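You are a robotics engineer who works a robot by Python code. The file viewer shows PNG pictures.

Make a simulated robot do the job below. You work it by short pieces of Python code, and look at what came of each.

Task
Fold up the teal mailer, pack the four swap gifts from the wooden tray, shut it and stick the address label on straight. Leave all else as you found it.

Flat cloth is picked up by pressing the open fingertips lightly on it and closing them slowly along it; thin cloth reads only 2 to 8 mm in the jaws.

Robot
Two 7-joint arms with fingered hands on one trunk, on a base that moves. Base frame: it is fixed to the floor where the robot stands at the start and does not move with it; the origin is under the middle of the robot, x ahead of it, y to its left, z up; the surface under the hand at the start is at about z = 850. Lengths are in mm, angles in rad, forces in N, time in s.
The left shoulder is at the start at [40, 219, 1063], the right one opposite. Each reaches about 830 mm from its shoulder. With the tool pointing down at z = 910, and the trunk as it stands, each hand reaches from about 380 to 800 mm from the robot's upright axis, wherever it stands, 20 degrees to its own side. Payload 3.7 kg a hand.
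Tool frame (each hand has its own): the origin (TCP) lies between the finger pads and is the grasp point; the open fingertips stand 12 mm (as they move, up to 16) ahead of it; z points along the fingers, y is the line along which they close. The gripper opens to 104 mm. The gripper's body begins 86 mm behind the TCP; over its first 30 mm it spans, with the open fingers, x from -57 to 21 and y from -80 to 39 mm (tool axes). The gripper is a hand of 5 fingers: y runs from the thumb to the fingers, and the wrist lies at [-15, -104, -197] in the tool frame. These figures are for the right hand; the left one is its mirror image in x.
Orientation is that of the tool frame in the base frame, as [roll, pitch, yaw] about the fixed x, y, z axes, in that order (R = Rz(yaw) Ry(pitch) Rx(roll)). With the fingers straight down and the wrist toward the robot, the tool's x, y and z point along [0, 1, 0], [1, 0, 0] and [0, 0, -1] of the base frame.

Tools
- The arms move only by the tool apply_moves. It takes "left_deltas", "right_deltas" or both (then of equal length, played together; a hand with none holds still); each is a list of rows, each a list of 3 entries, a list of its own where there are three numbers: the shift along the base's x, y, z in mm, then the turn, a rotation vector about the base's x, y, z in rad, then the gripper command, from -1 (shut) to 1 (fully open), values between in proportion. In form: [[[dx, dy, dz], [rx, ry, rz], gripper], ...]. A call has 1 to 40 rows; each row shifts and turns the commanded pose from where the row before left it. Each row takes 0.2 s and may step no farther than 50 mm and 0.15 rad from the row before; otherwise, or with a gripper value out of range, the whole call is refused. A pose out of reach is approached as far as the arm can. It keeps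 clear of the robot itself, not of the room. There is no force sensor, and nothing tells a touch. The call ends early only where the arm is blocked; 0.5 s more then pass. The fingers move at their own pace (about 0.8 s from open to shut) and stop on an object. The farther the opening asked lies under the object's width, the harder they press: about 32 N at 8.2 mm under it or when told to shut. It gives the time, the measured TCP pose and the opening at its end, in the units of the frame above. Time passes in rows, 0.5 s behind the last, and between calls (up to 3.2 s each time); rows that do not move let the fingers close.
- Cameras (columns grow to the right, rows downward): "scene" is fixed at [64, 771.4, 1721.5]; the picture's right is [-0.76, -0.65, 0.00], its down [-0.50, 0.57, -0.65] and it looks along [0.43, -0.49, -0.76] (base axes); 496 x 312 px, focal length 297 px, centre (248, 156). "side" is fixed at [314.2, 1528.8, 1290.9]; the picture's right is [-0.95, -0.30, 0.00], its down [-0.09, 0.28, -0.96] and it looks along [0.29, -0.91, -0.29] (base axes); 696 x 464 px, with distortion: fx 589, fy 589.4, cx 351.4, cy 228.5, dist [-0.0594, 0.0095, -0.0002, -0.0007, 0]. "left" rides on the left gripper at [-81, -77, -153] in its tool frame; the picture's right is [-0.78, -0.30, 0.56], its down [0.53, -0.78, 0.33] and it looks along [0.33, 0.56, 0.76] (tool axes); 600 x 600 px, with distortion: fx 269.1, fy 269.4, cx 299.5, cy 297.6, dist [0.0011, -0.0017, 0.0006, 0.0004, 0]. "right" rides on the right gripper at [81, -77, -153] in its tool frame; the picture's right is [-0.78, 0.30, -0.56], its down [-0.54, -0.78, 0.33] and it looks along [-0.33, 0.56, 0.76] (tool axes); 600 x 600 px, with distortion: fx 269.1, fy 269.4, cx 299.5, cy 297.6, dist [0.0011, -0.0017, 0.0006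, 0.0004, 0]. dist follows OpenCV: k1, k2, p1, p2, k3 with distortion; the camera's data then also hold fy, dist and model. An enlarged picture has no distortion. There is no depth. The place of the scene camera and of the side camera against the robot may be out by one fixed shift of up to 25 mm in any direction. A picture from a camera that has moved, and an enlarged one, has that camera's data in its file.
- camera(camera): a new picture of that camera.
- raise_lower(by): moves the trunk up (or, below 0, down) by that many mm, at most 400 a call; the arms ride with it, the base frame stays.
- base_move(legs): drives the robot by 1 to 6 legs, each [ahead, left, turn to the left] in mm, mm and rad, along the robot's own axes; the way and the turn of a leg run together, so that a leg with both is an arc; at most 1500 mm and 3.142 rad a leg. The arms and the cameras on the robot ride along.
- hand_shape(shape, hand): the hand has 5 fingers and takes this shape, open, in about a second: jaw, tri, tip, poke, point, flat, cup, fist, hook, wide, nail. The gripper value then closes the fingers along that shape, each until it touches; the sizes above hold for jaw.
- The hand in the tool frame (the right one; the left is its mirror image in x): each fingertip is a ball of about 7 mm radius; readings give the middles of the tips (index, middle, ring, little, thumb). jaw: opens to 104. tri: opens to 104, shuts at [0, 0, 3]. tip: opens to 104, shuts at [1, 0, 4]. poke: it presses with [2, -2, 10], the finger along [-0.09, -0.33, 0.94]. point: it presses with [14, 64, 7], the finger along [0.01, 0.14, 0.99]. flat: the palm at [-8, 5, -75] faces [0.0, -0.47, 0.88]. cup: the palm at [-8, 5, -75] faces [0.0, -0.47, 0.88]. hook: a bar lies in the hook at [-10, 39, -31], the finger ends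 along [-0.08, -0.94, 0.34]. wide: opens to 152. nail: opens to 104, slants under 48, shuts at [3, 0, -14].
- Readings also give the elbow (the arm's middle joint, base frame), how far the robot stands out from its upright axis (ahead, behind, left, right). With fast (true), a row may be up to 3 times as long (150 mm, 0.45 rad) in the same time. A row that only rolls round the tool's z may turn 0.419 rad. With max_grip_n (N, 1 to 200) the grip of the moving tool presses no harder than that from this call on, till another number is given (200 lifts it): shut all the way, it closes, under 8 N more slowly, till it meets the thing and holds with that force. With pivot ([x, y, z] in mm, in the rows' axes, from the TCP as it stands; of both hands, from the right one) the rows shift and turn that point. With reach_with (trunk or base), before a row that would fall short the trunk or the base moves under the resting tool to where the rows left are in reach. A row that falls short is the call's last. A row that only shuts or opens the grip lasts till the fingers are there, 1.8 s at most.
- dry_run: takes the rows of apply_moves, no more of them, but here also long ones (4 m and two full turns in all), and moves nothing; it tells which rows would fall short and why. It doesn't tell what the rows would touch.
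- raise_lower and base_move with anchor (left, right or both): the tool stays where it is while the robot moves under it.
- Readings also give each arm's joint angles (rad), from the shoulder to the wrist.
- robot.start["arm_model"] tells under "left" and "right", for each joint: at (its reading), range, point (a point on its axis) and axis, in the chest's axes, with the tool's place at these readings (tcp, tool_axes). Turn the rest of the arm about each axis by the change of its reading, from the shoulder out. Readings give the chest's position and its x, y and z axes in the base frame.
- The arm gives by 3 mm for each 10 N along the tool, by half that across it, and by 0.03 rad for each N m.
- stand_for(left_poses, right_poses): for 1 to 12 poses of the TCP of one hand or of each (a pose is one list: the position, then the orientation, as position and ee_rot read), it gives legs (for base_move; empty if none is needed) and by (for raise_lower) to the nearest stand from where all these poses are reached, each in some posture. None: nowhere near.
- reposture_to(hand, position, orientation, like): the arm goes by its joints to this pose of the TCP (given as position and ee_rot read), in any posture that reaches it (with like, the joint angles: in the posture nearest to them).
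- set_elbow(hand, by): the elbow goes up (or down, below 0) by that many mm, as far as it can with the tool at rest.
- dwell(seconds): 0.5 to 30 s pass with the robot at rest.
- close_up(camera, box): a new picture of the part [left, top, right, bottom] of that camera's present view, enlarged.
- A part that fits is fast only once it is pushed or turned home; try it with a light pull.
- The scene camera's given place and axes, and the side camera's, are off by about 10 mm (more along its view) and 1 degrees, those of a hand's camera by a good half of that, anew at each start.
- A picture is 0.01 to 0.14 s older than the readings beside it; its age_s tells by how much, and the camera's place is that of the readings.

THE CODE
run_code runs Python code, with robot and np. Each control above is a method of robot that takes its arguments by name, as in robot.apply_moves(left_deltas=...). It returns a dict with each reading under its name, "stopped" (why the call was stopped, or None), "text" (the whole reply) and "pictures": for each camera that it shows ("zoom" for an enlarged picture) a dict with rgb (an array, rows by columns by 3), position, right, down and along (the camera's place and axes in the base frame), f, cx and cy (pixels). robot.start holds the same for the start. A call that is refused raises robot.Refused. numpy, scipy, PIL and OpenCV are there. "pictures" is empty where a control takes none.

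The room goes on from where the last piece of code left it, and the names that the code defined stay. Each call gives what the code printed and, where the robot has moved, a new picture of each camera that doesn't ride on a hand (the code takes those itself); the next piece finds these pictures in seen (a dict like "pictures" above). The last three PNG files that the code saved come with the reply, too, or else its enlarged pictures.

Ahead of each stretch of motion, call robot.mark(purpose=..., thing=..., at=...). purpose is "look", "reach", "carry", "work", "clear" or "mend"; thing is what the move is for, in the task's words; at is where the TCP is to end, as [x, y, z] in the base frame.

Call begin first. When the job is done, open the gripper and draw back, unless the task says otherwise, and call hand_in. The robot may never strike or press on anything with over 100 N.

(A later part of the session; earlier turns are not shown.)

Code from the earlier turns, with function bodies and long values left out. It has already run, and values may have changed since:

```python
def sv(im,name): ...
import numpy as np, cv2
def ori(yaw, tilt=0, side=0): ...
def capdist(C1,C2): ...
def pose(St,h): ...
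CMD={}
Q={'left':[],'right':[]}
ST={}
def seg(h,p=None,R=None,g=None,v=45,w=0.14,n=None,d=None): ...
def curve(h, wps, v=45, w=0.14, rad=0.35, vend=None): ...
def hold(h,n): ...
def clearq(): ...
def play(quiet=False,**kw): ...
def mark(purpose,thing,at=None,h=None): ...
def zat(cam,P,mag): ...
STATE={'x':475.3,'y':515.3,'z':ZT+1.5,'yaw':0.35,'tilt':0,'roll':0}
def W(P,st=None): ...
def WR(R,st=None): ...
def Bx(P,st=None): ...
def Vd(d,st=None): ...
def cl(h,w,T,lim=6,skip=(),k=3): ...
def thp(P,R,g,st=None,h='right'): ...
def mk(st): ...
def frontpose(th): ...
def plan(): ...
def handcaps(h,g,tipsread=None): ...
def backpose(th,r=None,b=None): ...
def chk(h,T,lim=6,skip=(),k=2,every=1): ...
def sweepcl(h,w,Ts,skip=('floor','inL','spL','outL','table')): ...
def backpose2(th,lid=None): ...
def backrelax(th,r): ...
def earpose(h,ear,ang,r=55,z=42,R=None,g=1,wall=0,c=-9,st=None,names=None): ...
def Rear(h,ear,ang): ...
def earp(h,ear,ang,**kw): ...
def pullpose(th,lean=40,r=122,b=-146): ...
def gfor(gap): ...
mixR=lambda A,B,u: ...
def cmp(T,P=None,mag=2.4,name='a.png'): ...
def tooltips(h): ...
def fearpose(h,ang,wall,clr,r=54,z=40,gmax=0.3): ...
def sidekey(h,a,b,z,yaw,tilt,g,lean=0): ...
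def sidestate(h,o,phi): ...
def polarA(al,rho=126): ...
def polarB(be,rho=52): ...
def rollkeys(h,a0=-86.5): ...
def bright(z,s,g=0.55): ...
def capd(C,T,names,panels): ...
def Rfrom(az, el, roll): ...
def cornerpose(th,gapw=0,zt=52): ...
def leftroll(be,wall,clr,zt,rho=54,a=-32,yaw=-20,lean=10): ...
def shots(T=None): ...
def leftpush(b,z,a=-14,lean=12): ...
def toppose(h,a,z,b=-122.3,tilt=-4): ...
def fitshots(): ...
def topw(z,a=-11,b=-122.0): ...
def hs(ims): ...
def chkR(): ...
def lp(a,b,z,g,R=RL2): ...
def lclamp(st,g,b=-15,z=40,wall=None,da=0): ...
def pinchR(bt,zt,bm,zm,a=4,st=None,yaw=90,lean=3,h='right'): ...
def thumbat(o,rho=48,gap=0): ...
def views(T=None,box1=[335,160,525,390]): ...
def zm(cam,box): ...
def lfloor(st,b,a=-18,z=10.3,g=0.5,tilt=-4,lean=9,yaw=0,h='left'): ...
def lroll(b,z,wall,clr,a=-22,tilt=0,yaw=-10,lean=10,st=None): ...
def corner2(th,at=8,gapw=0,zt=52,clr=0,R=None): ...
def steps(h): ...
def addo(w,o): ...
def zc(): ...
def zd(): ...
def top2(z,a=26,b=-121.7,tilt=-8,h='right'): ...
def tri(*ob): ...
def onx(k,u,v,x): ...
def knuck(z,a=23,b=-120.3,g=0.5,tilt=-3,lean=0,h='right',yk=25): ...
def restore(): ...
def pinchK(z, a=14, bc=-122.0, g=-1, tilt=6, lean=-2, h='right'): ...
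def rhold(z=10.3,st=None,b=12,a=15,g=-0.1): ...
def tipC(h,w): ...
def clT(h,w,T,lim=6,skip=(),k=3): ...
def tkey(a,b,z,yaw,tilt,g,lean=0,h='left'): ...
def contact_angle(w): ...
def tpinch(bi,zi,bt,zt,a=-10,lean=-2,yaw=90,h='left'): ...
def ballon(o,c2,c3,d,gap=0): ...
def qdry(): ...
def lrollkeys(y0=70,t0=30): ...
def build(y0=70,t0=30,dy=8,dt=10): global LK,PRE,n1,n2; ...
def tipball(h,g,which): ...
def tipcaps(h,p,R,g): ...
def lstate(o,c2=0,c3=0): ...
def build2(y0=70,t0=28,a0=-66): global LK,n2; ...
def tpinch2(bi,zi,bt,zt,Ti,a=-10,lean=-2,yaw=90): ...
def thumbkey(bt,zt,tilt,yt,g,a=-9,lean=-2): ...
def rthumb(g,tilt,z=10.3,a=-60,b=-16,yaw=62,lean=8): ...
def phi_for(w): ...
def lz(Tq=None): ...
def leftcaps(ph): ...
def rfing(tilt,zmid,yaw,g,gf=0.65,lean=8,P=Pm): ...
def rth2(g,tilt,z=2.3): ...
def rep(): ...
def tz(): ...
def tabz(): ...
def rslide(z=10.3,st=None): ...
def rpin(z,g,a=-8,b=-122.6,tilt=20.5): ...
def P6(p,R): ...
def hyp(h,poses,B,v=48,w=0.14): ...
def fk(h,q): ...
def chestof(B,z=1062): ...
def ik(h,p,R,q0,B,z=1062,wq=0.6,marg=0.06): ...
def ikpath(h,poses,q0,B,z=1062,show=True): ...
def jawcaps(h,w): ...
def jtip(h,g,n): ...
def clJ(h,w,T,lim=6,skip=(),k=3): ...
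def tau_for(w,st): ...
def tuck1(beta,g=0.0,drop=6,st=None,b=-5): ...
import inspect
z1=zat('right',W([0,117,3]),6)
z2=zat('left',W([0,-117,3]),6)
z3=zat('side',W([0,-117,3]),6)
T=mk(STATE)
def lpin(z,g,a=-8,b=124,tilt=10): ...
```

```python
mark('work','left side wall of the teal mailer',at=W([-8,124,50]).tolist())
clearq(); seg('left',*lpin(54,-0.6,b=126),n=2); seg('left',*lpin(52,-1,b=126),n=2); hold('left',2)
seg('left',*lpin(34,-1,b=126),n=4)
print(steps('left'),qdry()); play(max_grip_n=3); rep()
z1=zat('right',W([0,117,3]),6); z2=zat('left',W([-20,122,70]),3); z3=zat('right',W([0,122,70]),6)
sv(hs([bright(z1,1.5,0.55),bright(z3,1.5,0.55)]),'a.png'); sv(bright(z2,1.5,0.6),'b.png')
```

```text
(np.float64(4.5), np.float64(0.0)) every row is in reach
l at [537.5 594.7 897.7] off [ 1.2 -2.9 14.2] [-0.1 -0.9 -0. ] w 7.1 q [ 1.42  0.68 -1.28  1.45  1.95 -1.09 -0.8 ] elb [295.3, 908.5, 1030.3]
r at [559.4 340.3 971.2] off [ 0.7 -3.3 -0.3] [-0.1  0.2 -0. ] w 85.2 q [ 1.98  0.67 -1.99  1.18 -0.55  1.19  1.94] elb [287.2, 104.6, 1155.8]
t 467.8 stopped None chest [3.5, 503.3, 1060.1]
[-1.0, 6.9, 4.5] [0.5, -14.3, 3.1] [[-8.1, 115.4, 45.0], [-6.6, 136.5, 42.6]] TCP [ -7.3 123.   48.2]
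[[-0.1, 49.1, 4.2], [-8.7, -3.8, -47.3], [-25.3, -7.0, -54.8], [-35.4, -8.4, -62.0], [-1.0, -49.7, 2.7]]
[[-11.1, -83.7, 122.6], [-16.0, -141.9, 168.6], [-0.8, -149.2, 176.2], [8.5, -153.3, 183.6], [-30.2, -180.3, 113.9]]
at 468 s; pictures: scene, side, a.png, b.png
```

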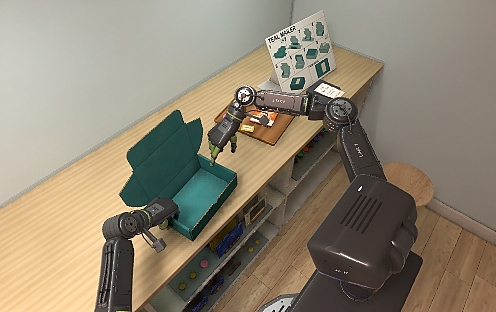

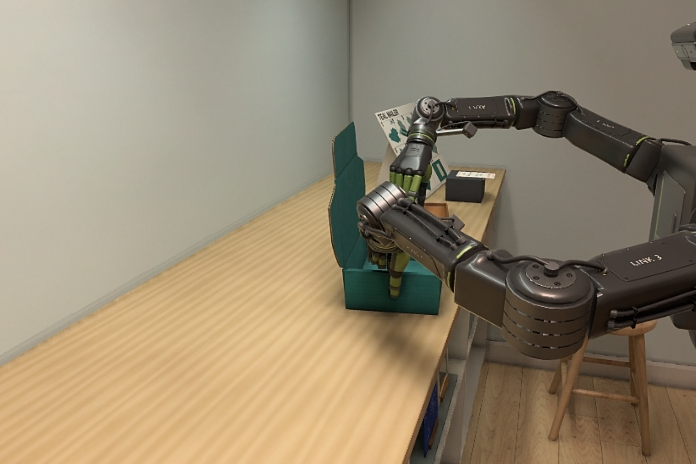

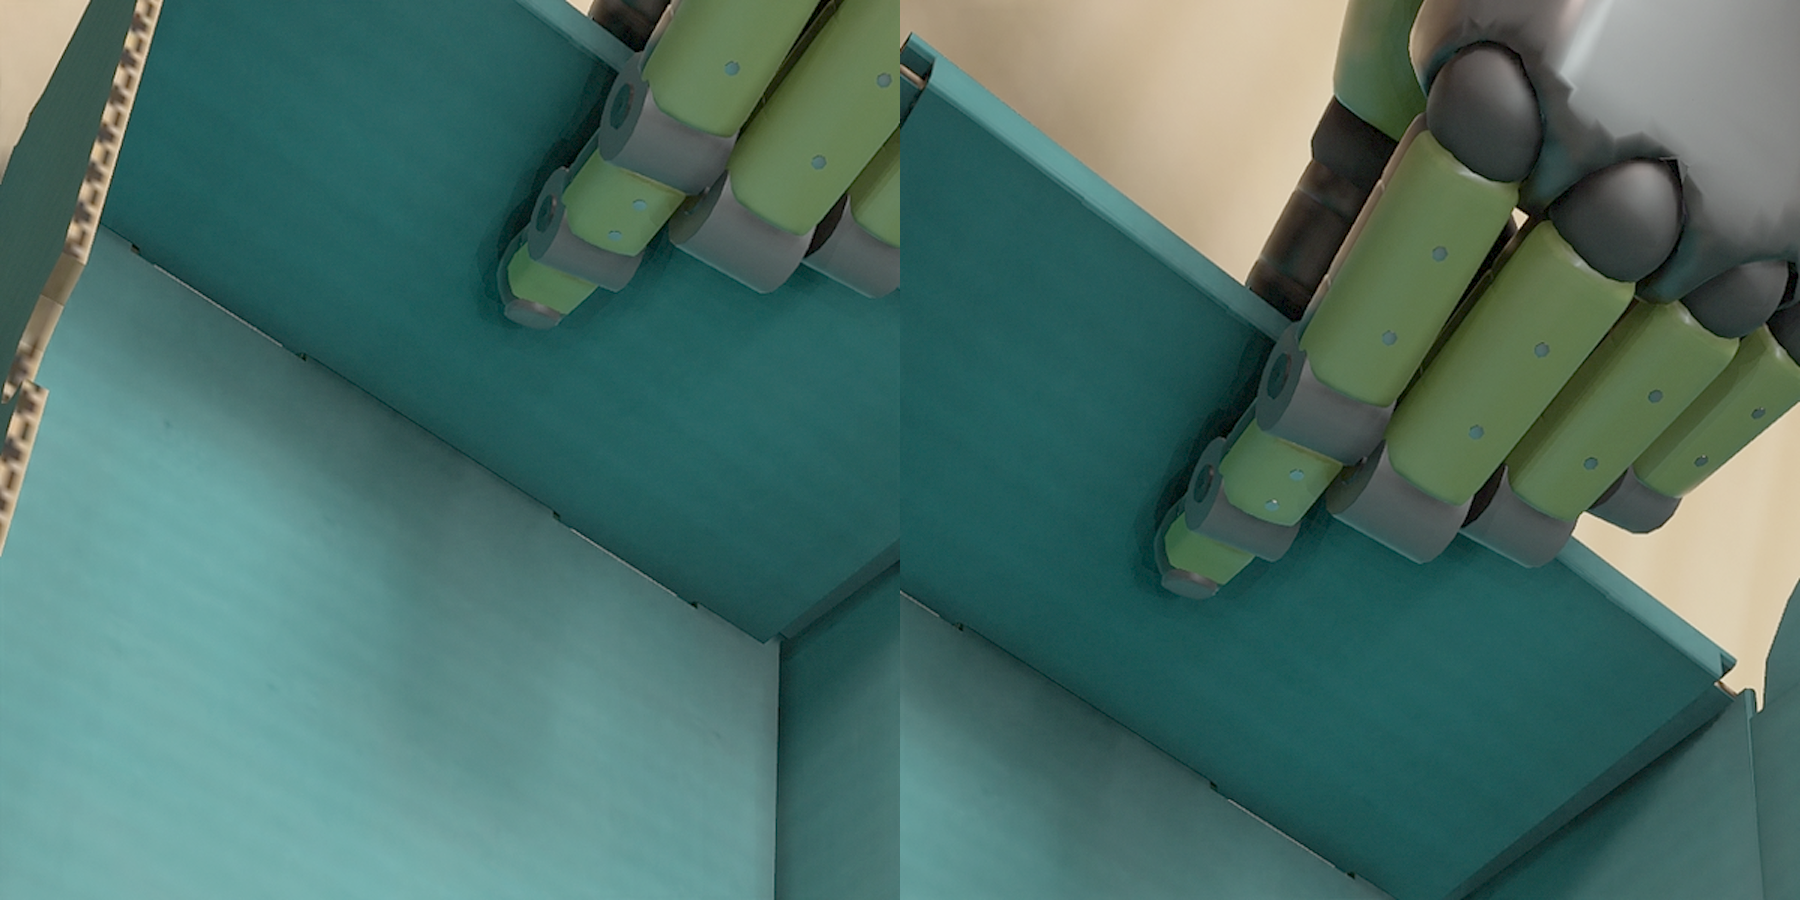

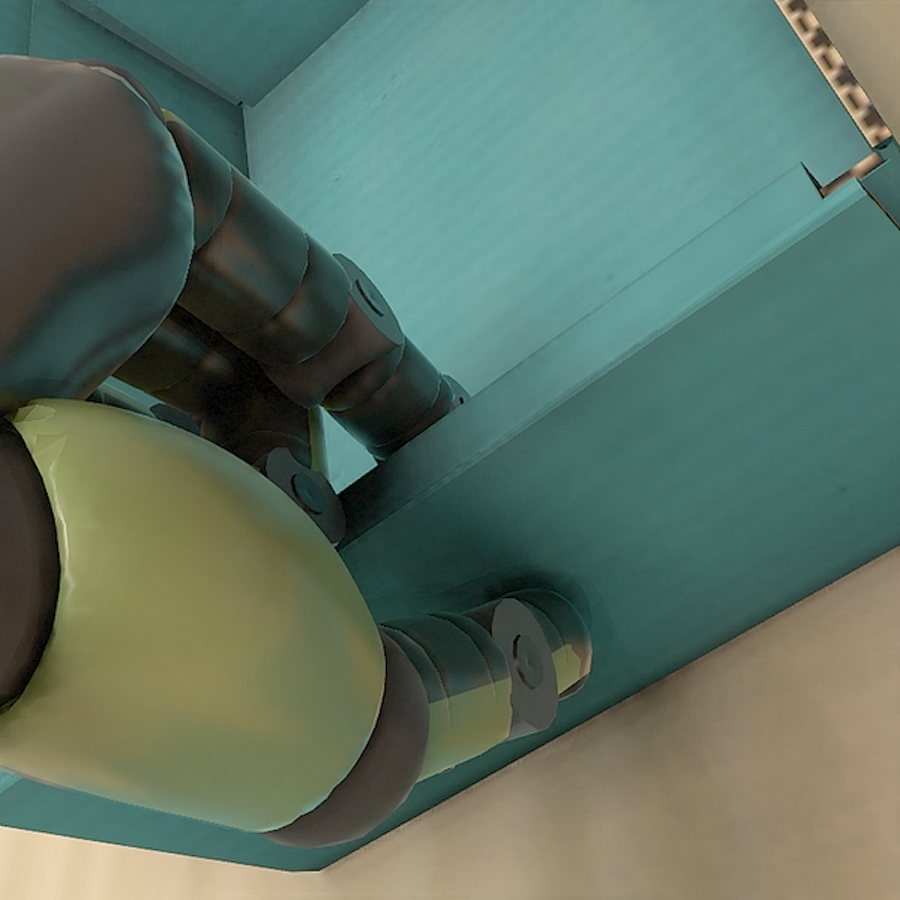

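```python
clearq(); seg('left',*lpin(23.5,-1,b=126),n=3)
play(); rep()
z1=zat('right',W([0,117,3]),6); z2=zat('left',W([-20,122,70]),3); z3=zat('right',W([0,122,70]),6)
sv(hs([bright(z1,1.5,0.55),bright(z3,1.5,0.55)]),'a.png'); sv(bright(z2,1.5,0.6),'b.png')
```

```text
l at [537.1 595.1 895.2] off [ 0.8 -2.5 22.2] [-0.1 -1.3  0.2] w 8.5 q [ 1.41  0.68 -1.28  1.45  1.95 -1.08 -0.81] elb [294.1, 911.2, 1025.3]
r at [558.  341.  972.5] off [-0.7 -2.6  1. ] [-0.1  0.2 -0. ] w 85.2 q [ 1.98  0.67 -1.99  1.18 -0.55  1.19  1.94] elb [288.2, 105.8, 1156.4]
t 468.7 stopped None chest [1.1, 502.3, 1060.8]
[-1.9, 5.8, 3.3] [0.3, -16.2, 3.4] [[-9.3, 117.1, 43.4], [-7.1, 138.8, 39.5]] TCP [ -7.6 123.4  45.7]
[[-0.1, 49.1, 4.2], [-8.7, -3.8, -47.3], [-25.3, -7.0, -54.8], [-35.4, -8.4, -62.0], [-1.0, -49.7, 2.7]]
[[-12.4, -82.9, 123.9], [-17.3, -141.0, 169.9], [-2.1, -148.3, 177.5], [7.2, -152.4, 184.9], [-31.5, -179.4, 115.2]]
at 469 s; pictures: scene, side, a.png, b.png
```

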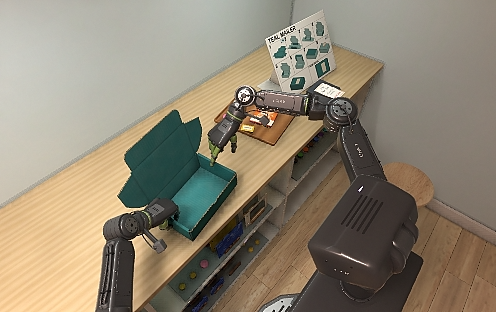

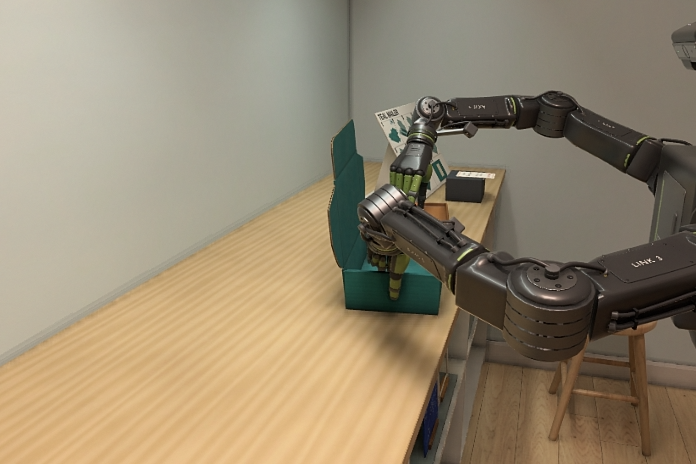

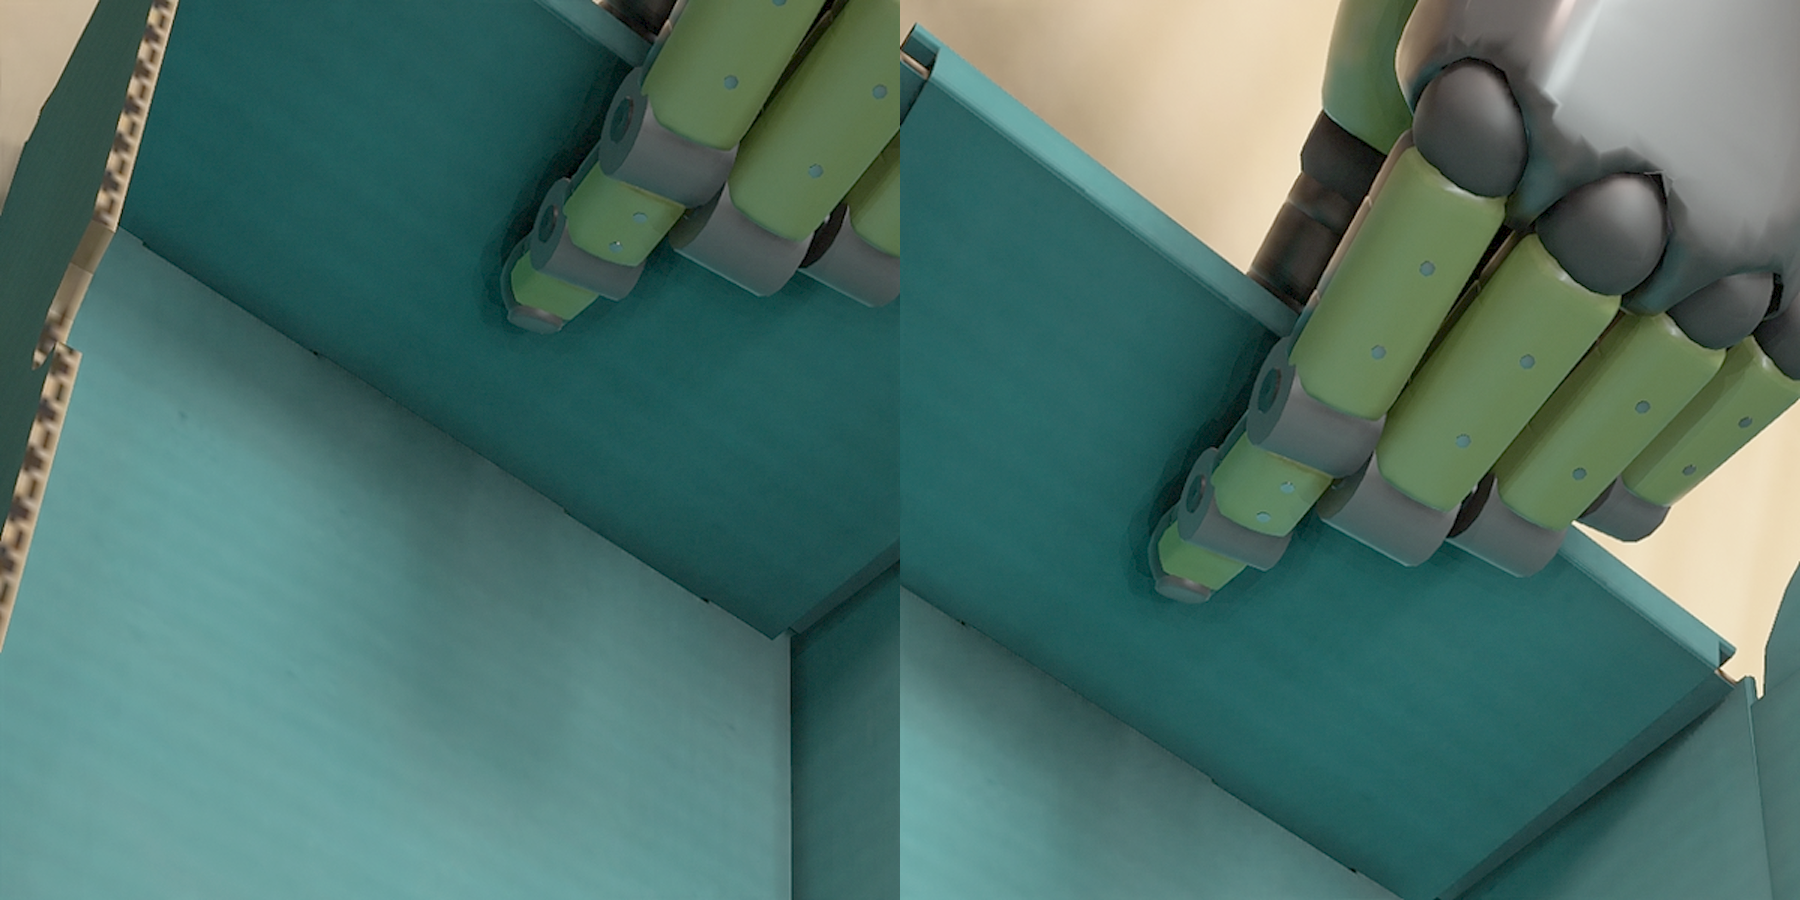

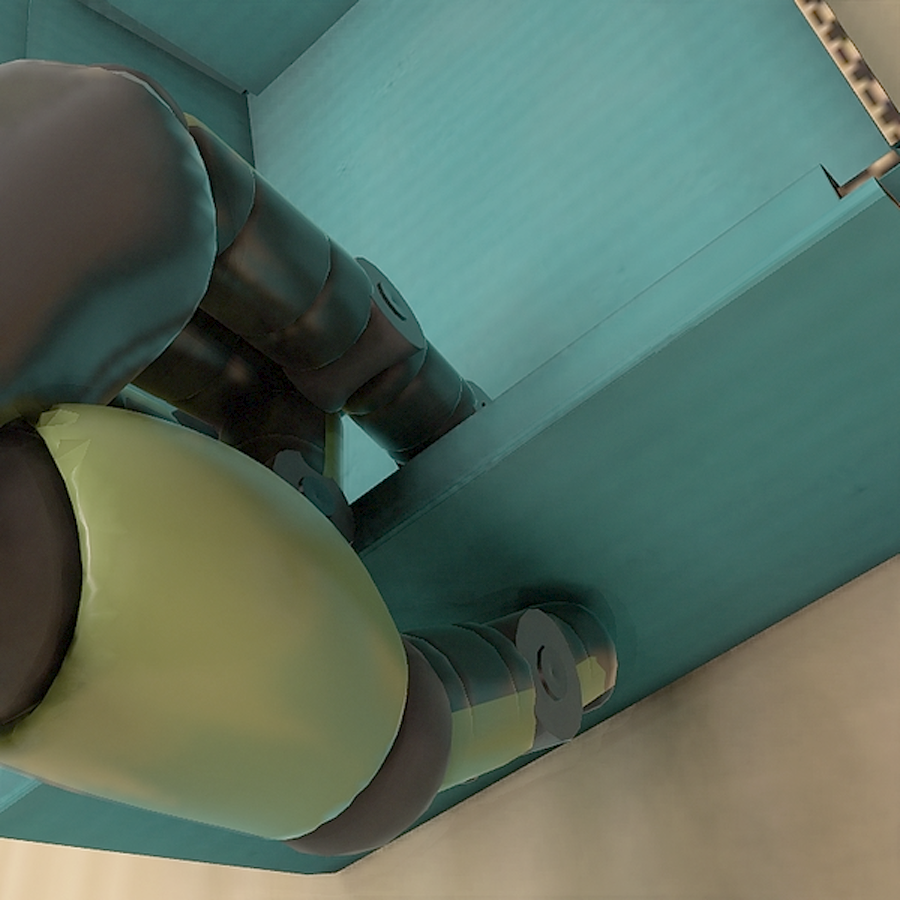

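```python
from PIL import Image
def foot(cam='right',s=1,mag=6,sc=6,half=(70,45)):
    out=[]
    for a in (-43,43):
        z=zat(cam,W([a,s*119,3]),mag); im=z['rgb']; h,w=im.shape[:2]
        c=im[h//2-70:h//2+70,w//2-90:w//2+90]
        c=(255*(c/255.)**0.55).astype(np.uint8)
        out.append(Image.fromarray(c).resize((900,700),Image.BICUBIC))
    return out
sv(hs(foot()),'a.png')
```

```text
Traceback (most recent call last):
  File "code285", line 10, in <module>
    sv(hs(foot()),'a.png')
       ~~^^^^^^^^
  File "code147", line 2, in hs
    H=max(i.shape[0] for i in ims)
  File "code147", line 2, in <genexpr>
    H=max(i.shape[0] for i in ims)
          ^^^^^^^
AttributeError: 'Image' object has no attribute 'shape'. Did you mean: 'save'?
at 469 s; pictures: 1012_zoom.png, 1014_zoom.png
```

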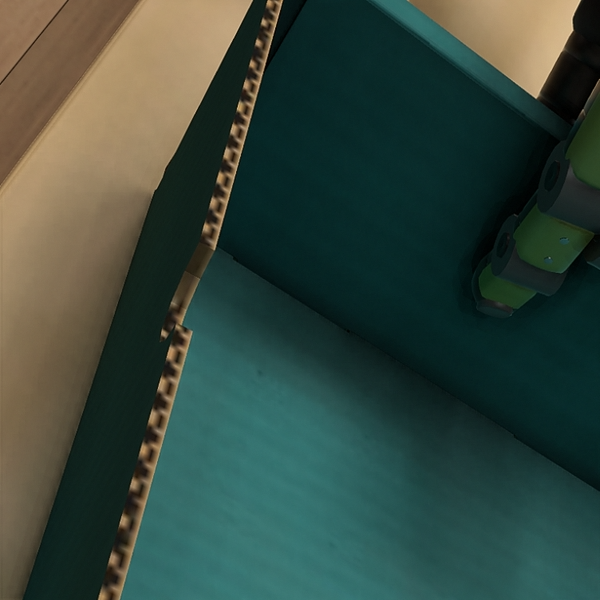

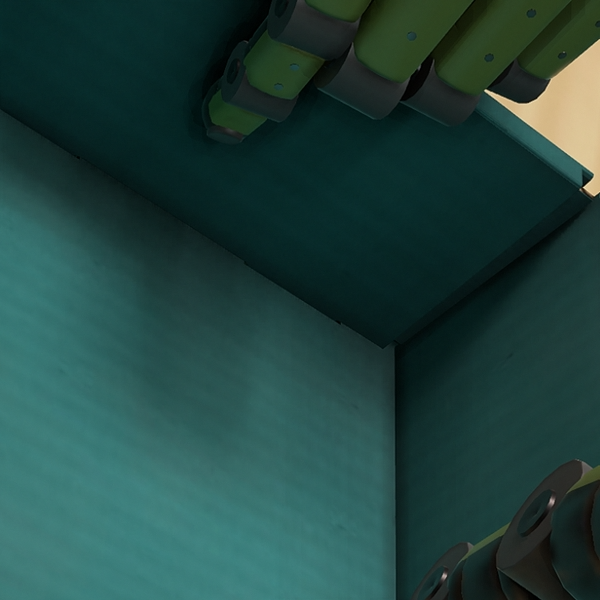

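```python
def foot(cam='right',s=1,mag=6):
    out=[]
    for a in (-43,43):
        z=zat(cam,W([a,s*119,3]),mag); im=z['rgb']; h,w=im.shape[:2]
        c=im[h//2-70:h//2+70,w//2-90:w//2+90]
        c=(255*(c/255.)**0.55).astype(np.uint8)
        out.append(np.array(Image.fromarray(c).resize((900,700),Image.BICUBIC)))
    return out
sv(hs(foot()),'a.png'); sv(hs(foot('left',-1)),'b.png')
```

```text
at 469 s; pictures: a.png, b.png
```

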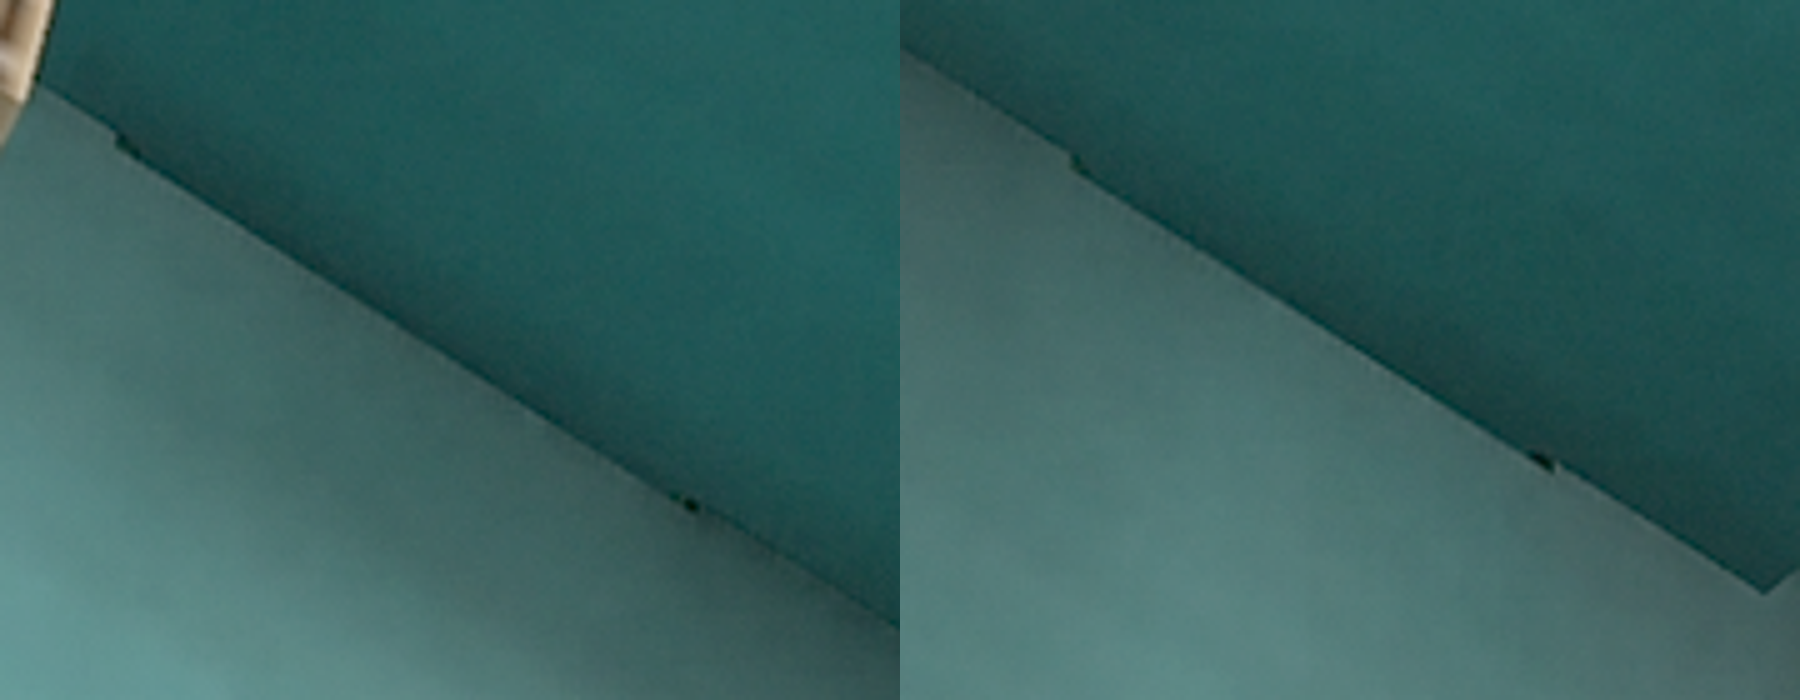

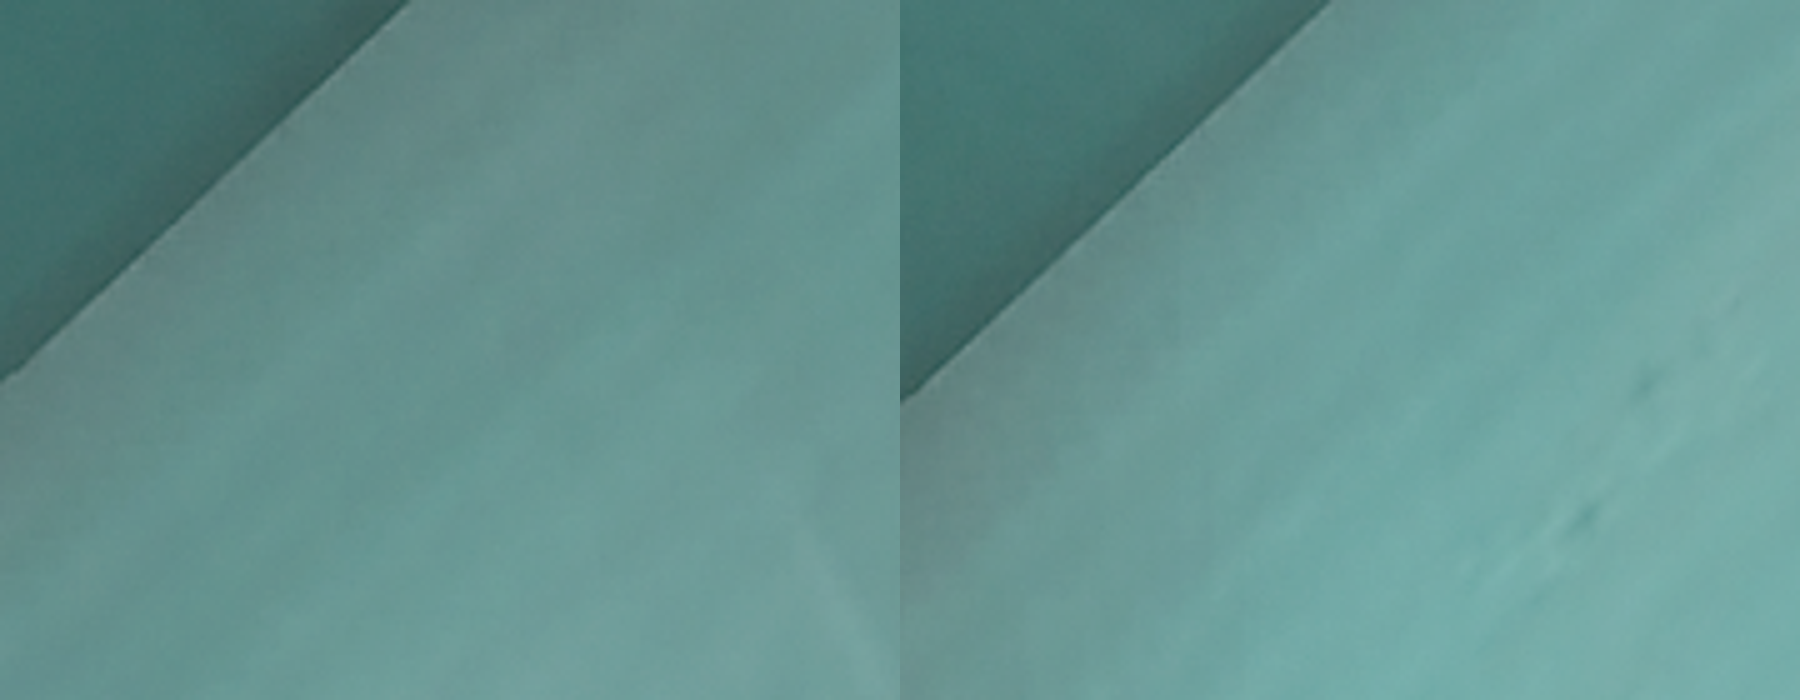

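```python
print(ST['text'][:1500])
views(mk(STATE),[290,150,480,330])
```

```text
time_s: 468.7
left_position: [537.1, 595.1, 895.2]
left_ee_rot: [2.962, -0.057, 0.15]
left_gripper_width: 8.5
left_shape: tip
left_fingertips: [[-1.9, 5.8, 3.3], [8.0, -1.0, -57.6], [25.7, -5.6, -61.0], [36.5, -7.2, -65.7], [0.3, -16.2, 3.4]]
left_joint angles: [1.41, 0.679, -1.283, 1.449, 1.946, -1.084, -0.808]
left_elbow: [294.1, 911.2, 1025.3]
right_position: [558.0, 341.0, 972.5]
right_ee_rot: [3.038, 0.031, 3.076]
right_gripper_width: 85.2
right_shape: tip
right_fingertips: [[-0.1, 49.1, 4.2], [-8.7, -3.8, -47.3], [-25.3, -7.0, -54.8], [-35.4, -8.4, -62.0], [-1.0, -49.7, 2.7]]
right_joint angles: [1.977, 0.672, -1.986, 1.183, -0.546, 1.192, 1.937]
right_elbow: [288.2, 105.8, 1156.4]
left joints allow a turn about the tool's z of: [2.094, -3.665]
trunk travel left (down, up): [-300.0, 171.0]
robot x, y, heading: [1.3, 504.9, 0.01]
stands out: [615.0, 401.0, 477.0, 477.0]
chest position: [1.1, 502.3, 1060.8]
chest axes: [[0.9999, 0.0116, 0.0009], [-0.0116, 0.9999, 0.0005], [-0.0009, -0.0005, 1.0]]
at 469 s; pictures: a.png, b.png
```

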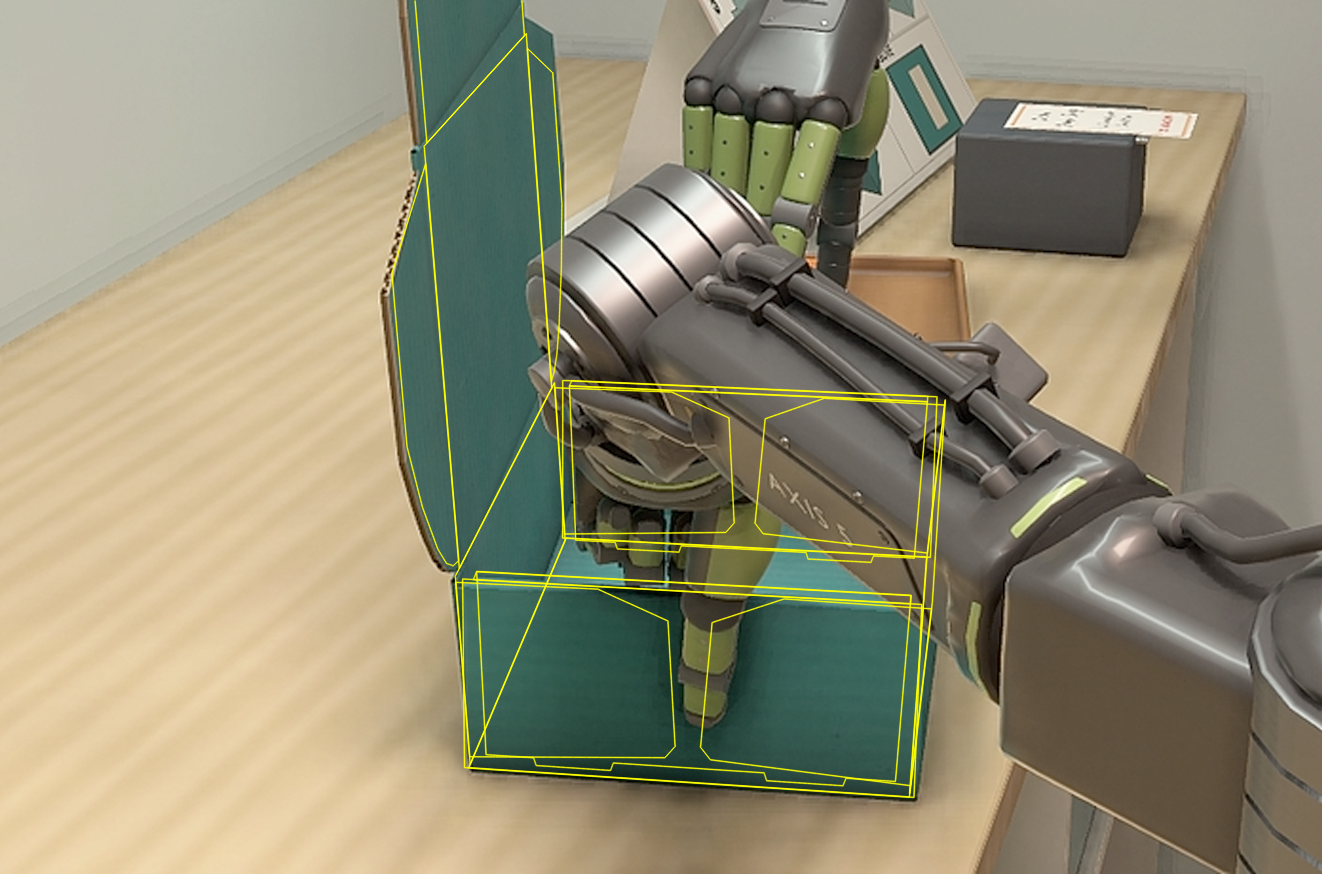

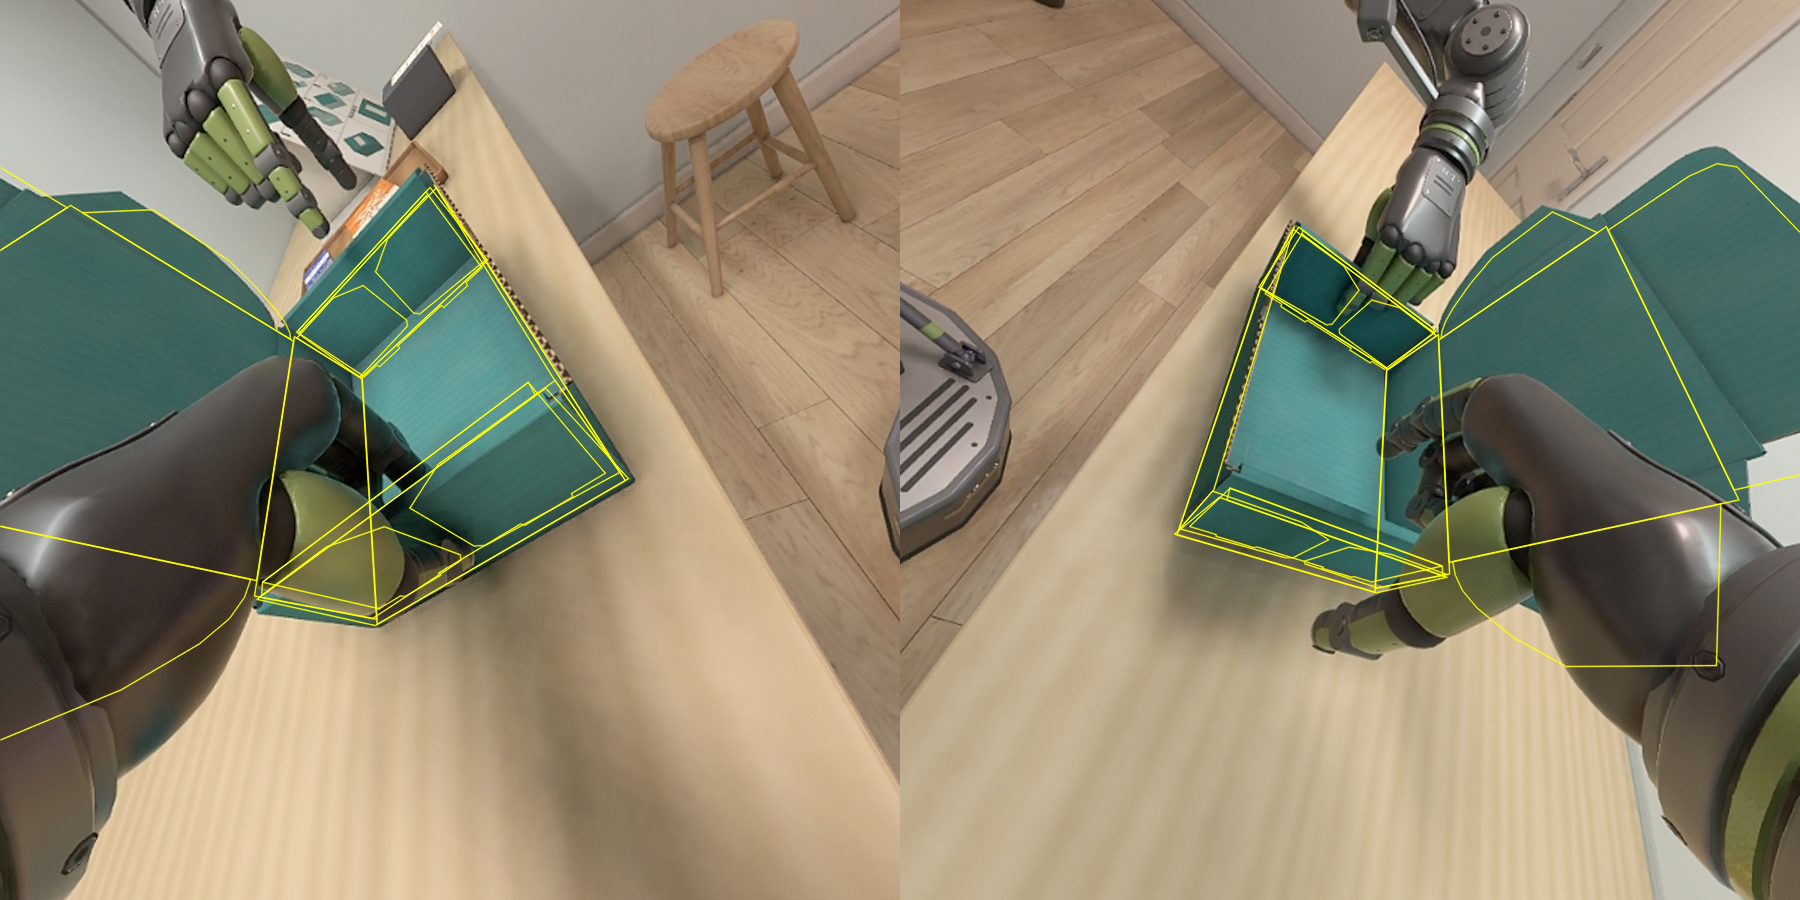

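```python
clearq(); seg('left',*lpin(23.5,-1,b=120.5),n=4)
play(); rep()
views(mk(STATE),[290,150,480,330]); sv(hs(foot()),'c.png')
```

```text
l at [539.  591.1 895.2] off [ 1.9 -1.  22.2] [ 0.1 -1.1  0.2] w 8.8 q [ 1.41  0.67 -1.29  1.44  1.94 -1.08 -0.8 ] elb [293.8, 906.0, 1024.6]
r at [557.7 341.  972.7] off [-1.  -2.6  1.2] [-0.1  0.2 -0. ] w 85.2 q [ 1.98  0.67 -1.99  1.18 -0.55  1.19  1.94] elb [288.2, 105.8, 1156.4]
t 470.0 stopped None chest [0.8, 502.4, 1060.7]
[-1.9, 5.8, 3.3] [-0.3, -18.5, 4.1] [[-8.0, 112.9, 43.4], [-6.3, 136.7, 38.4]] TCP [ -6.3 119.2  45.7]
[[-0.1, 49.1, 4.2], [-8.7, -3.8, -47.3], [-25.3, -7.0, -54.8], [-35.4, -8.4, -62.0], [-1.0, -49.7, 2.7]]
[[-12.7, -82.8, 124.1], [-17.6, -141.0, 170.1], [-2.4, -148.2, 177.7], [6.9, -152.3, 185.1], [-31.8, -179.4, 115.4]]
at 472 s; pictures: scene, side, a.png, b.png, c.png
```

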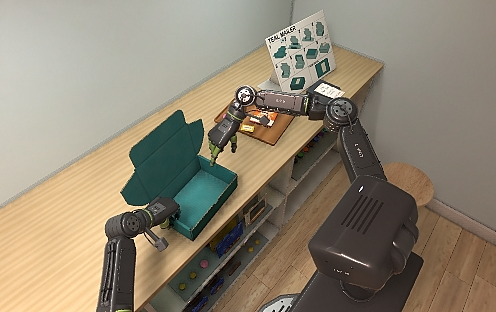

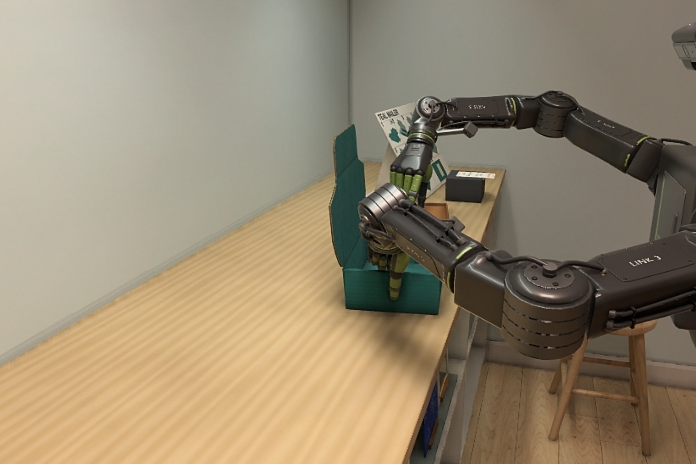

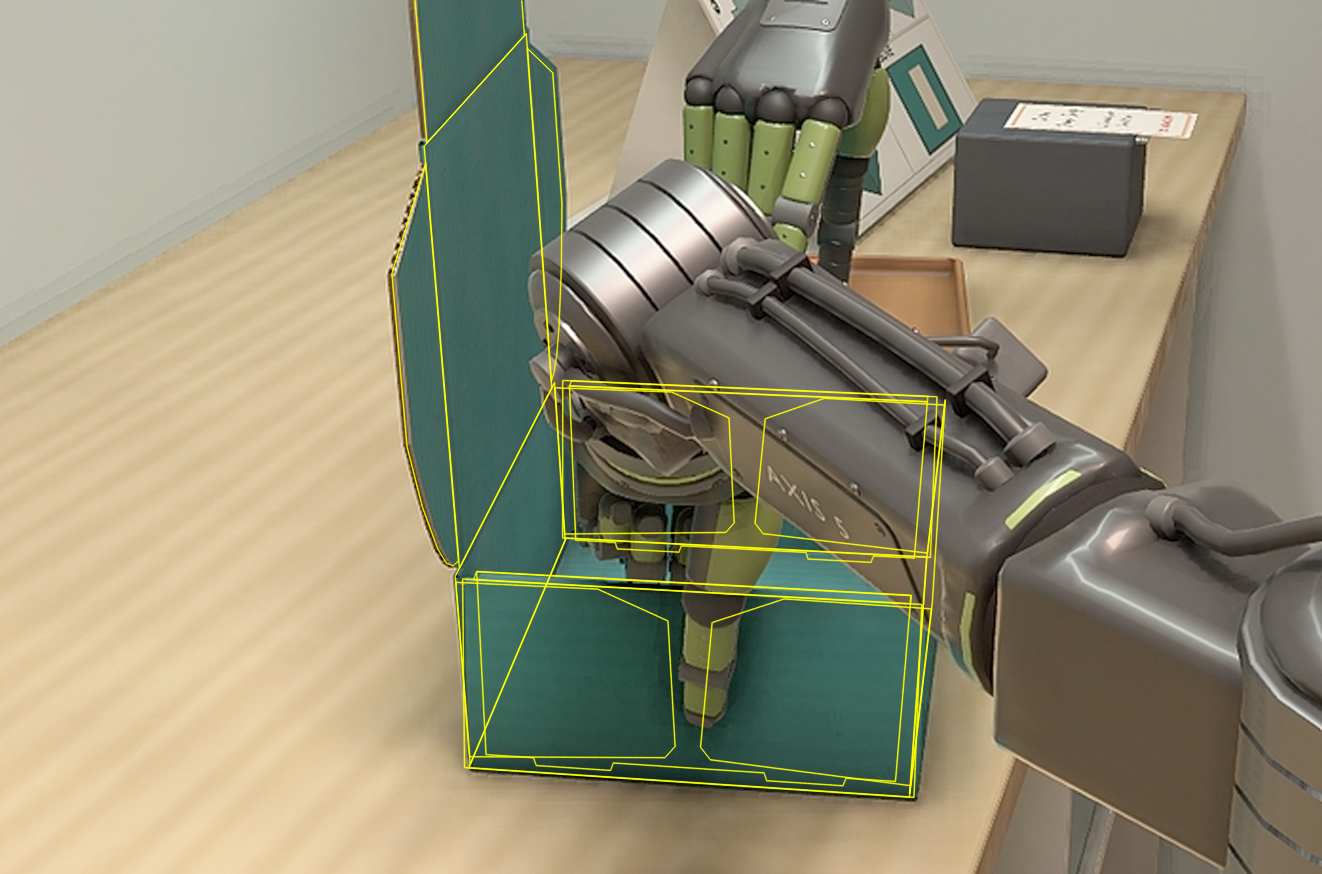

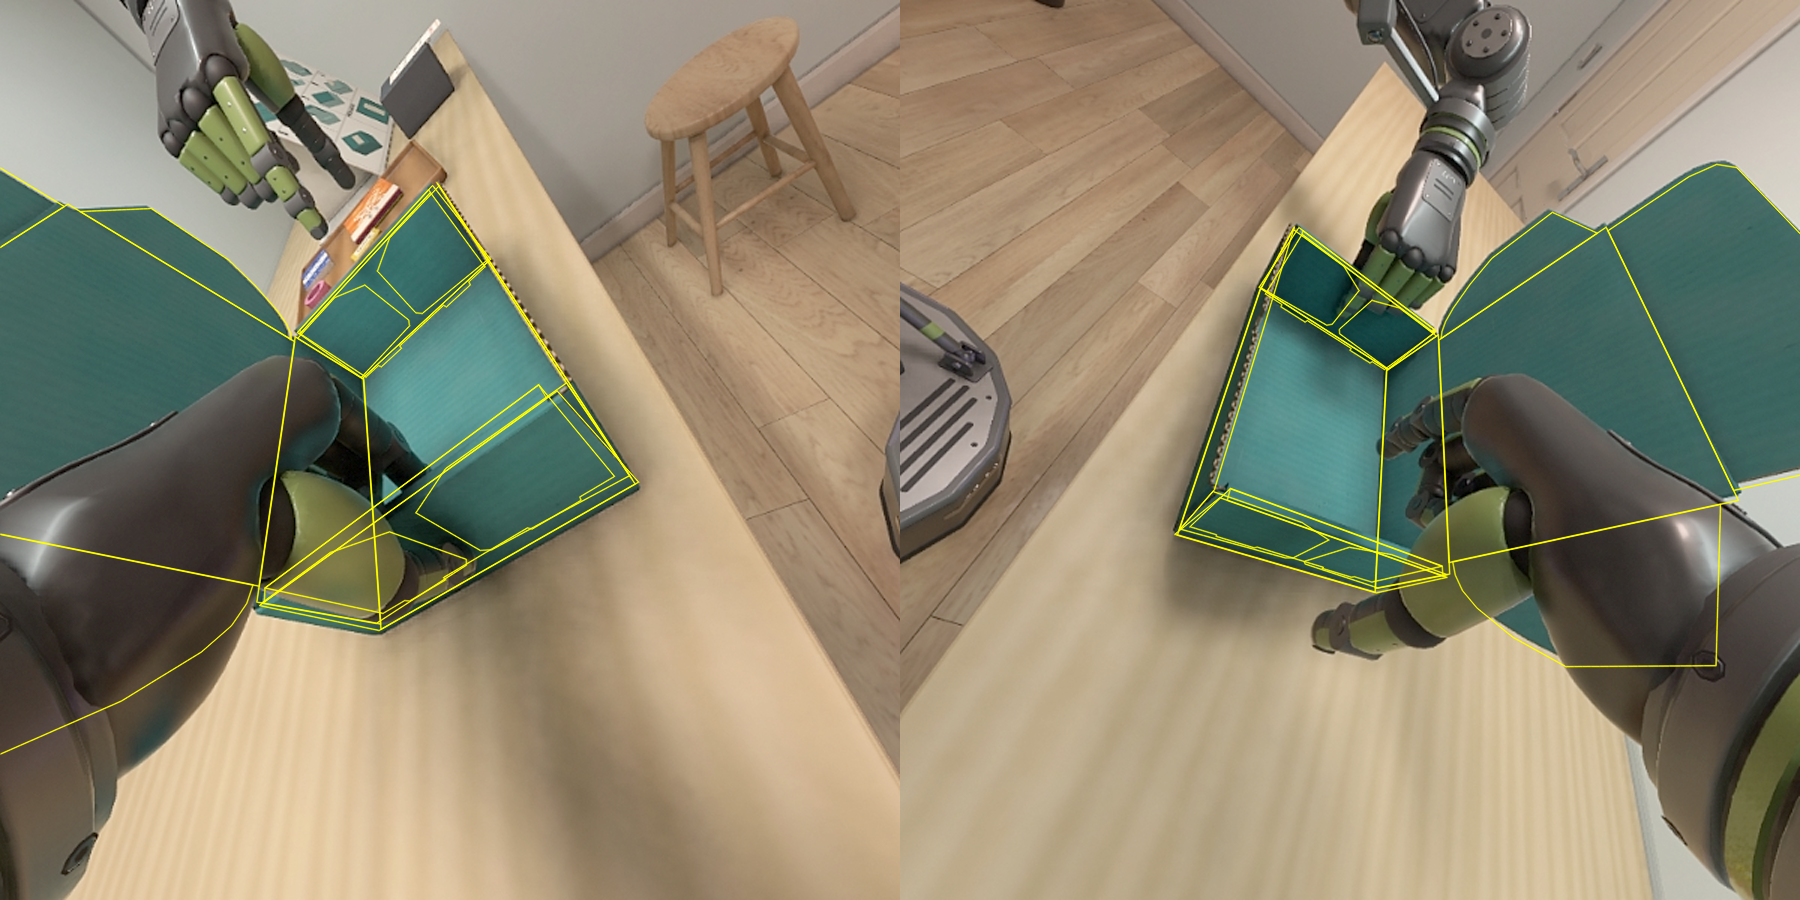

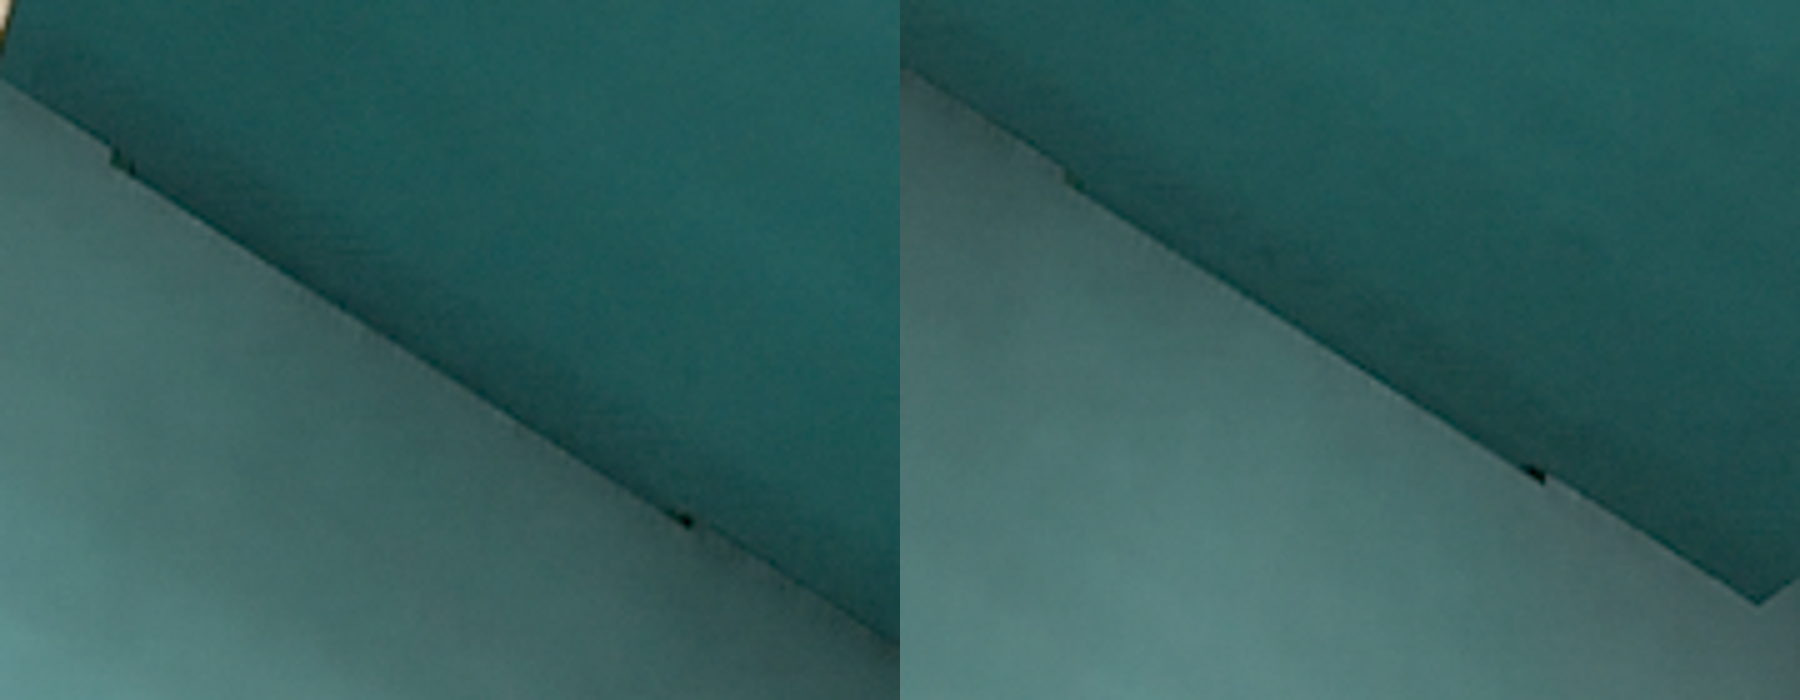

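```python
z2=zat('left',W([-5,123,78]),6); z3=zat('side',W([0,123,78]),6)
sv(hs([bright(z2,1.5,0.5),bright(z3,1.2,0.55)]),'a.png')
for n,a,b,r in tipcaps('left',*pose(ST,'left')[:2],-0.8):
    if n[:4] in('midK','ring'): print(n,Bx(a).round(1),Bx(b).round(1),r)
```

```text
ringM [ 17.9 112.1 136.8] [ 12.9 186.2 165. ] 15.0
midKP [ -0.8 114.  130.4] [ 1.9 93.7 83.3] 9.0
midK [ 1.9 93.7 83.3] [  2.  122.1  77.6] 7.8
midKD [  2.  122.1  77.6] [  0.8 131.7  98.6] 7.5
ringKP [ 16.1 114.4 132.5] [18.7 94.6 88.1] 9.0
ringK [18.7 94.6 88.1] [ 18.7 122.9  82.4] 7.8
ringKD [ 18.7 122.9  82.4] [ 17.5 132.5 103.4] 7.5
at 474 s; pictures: a.png
```

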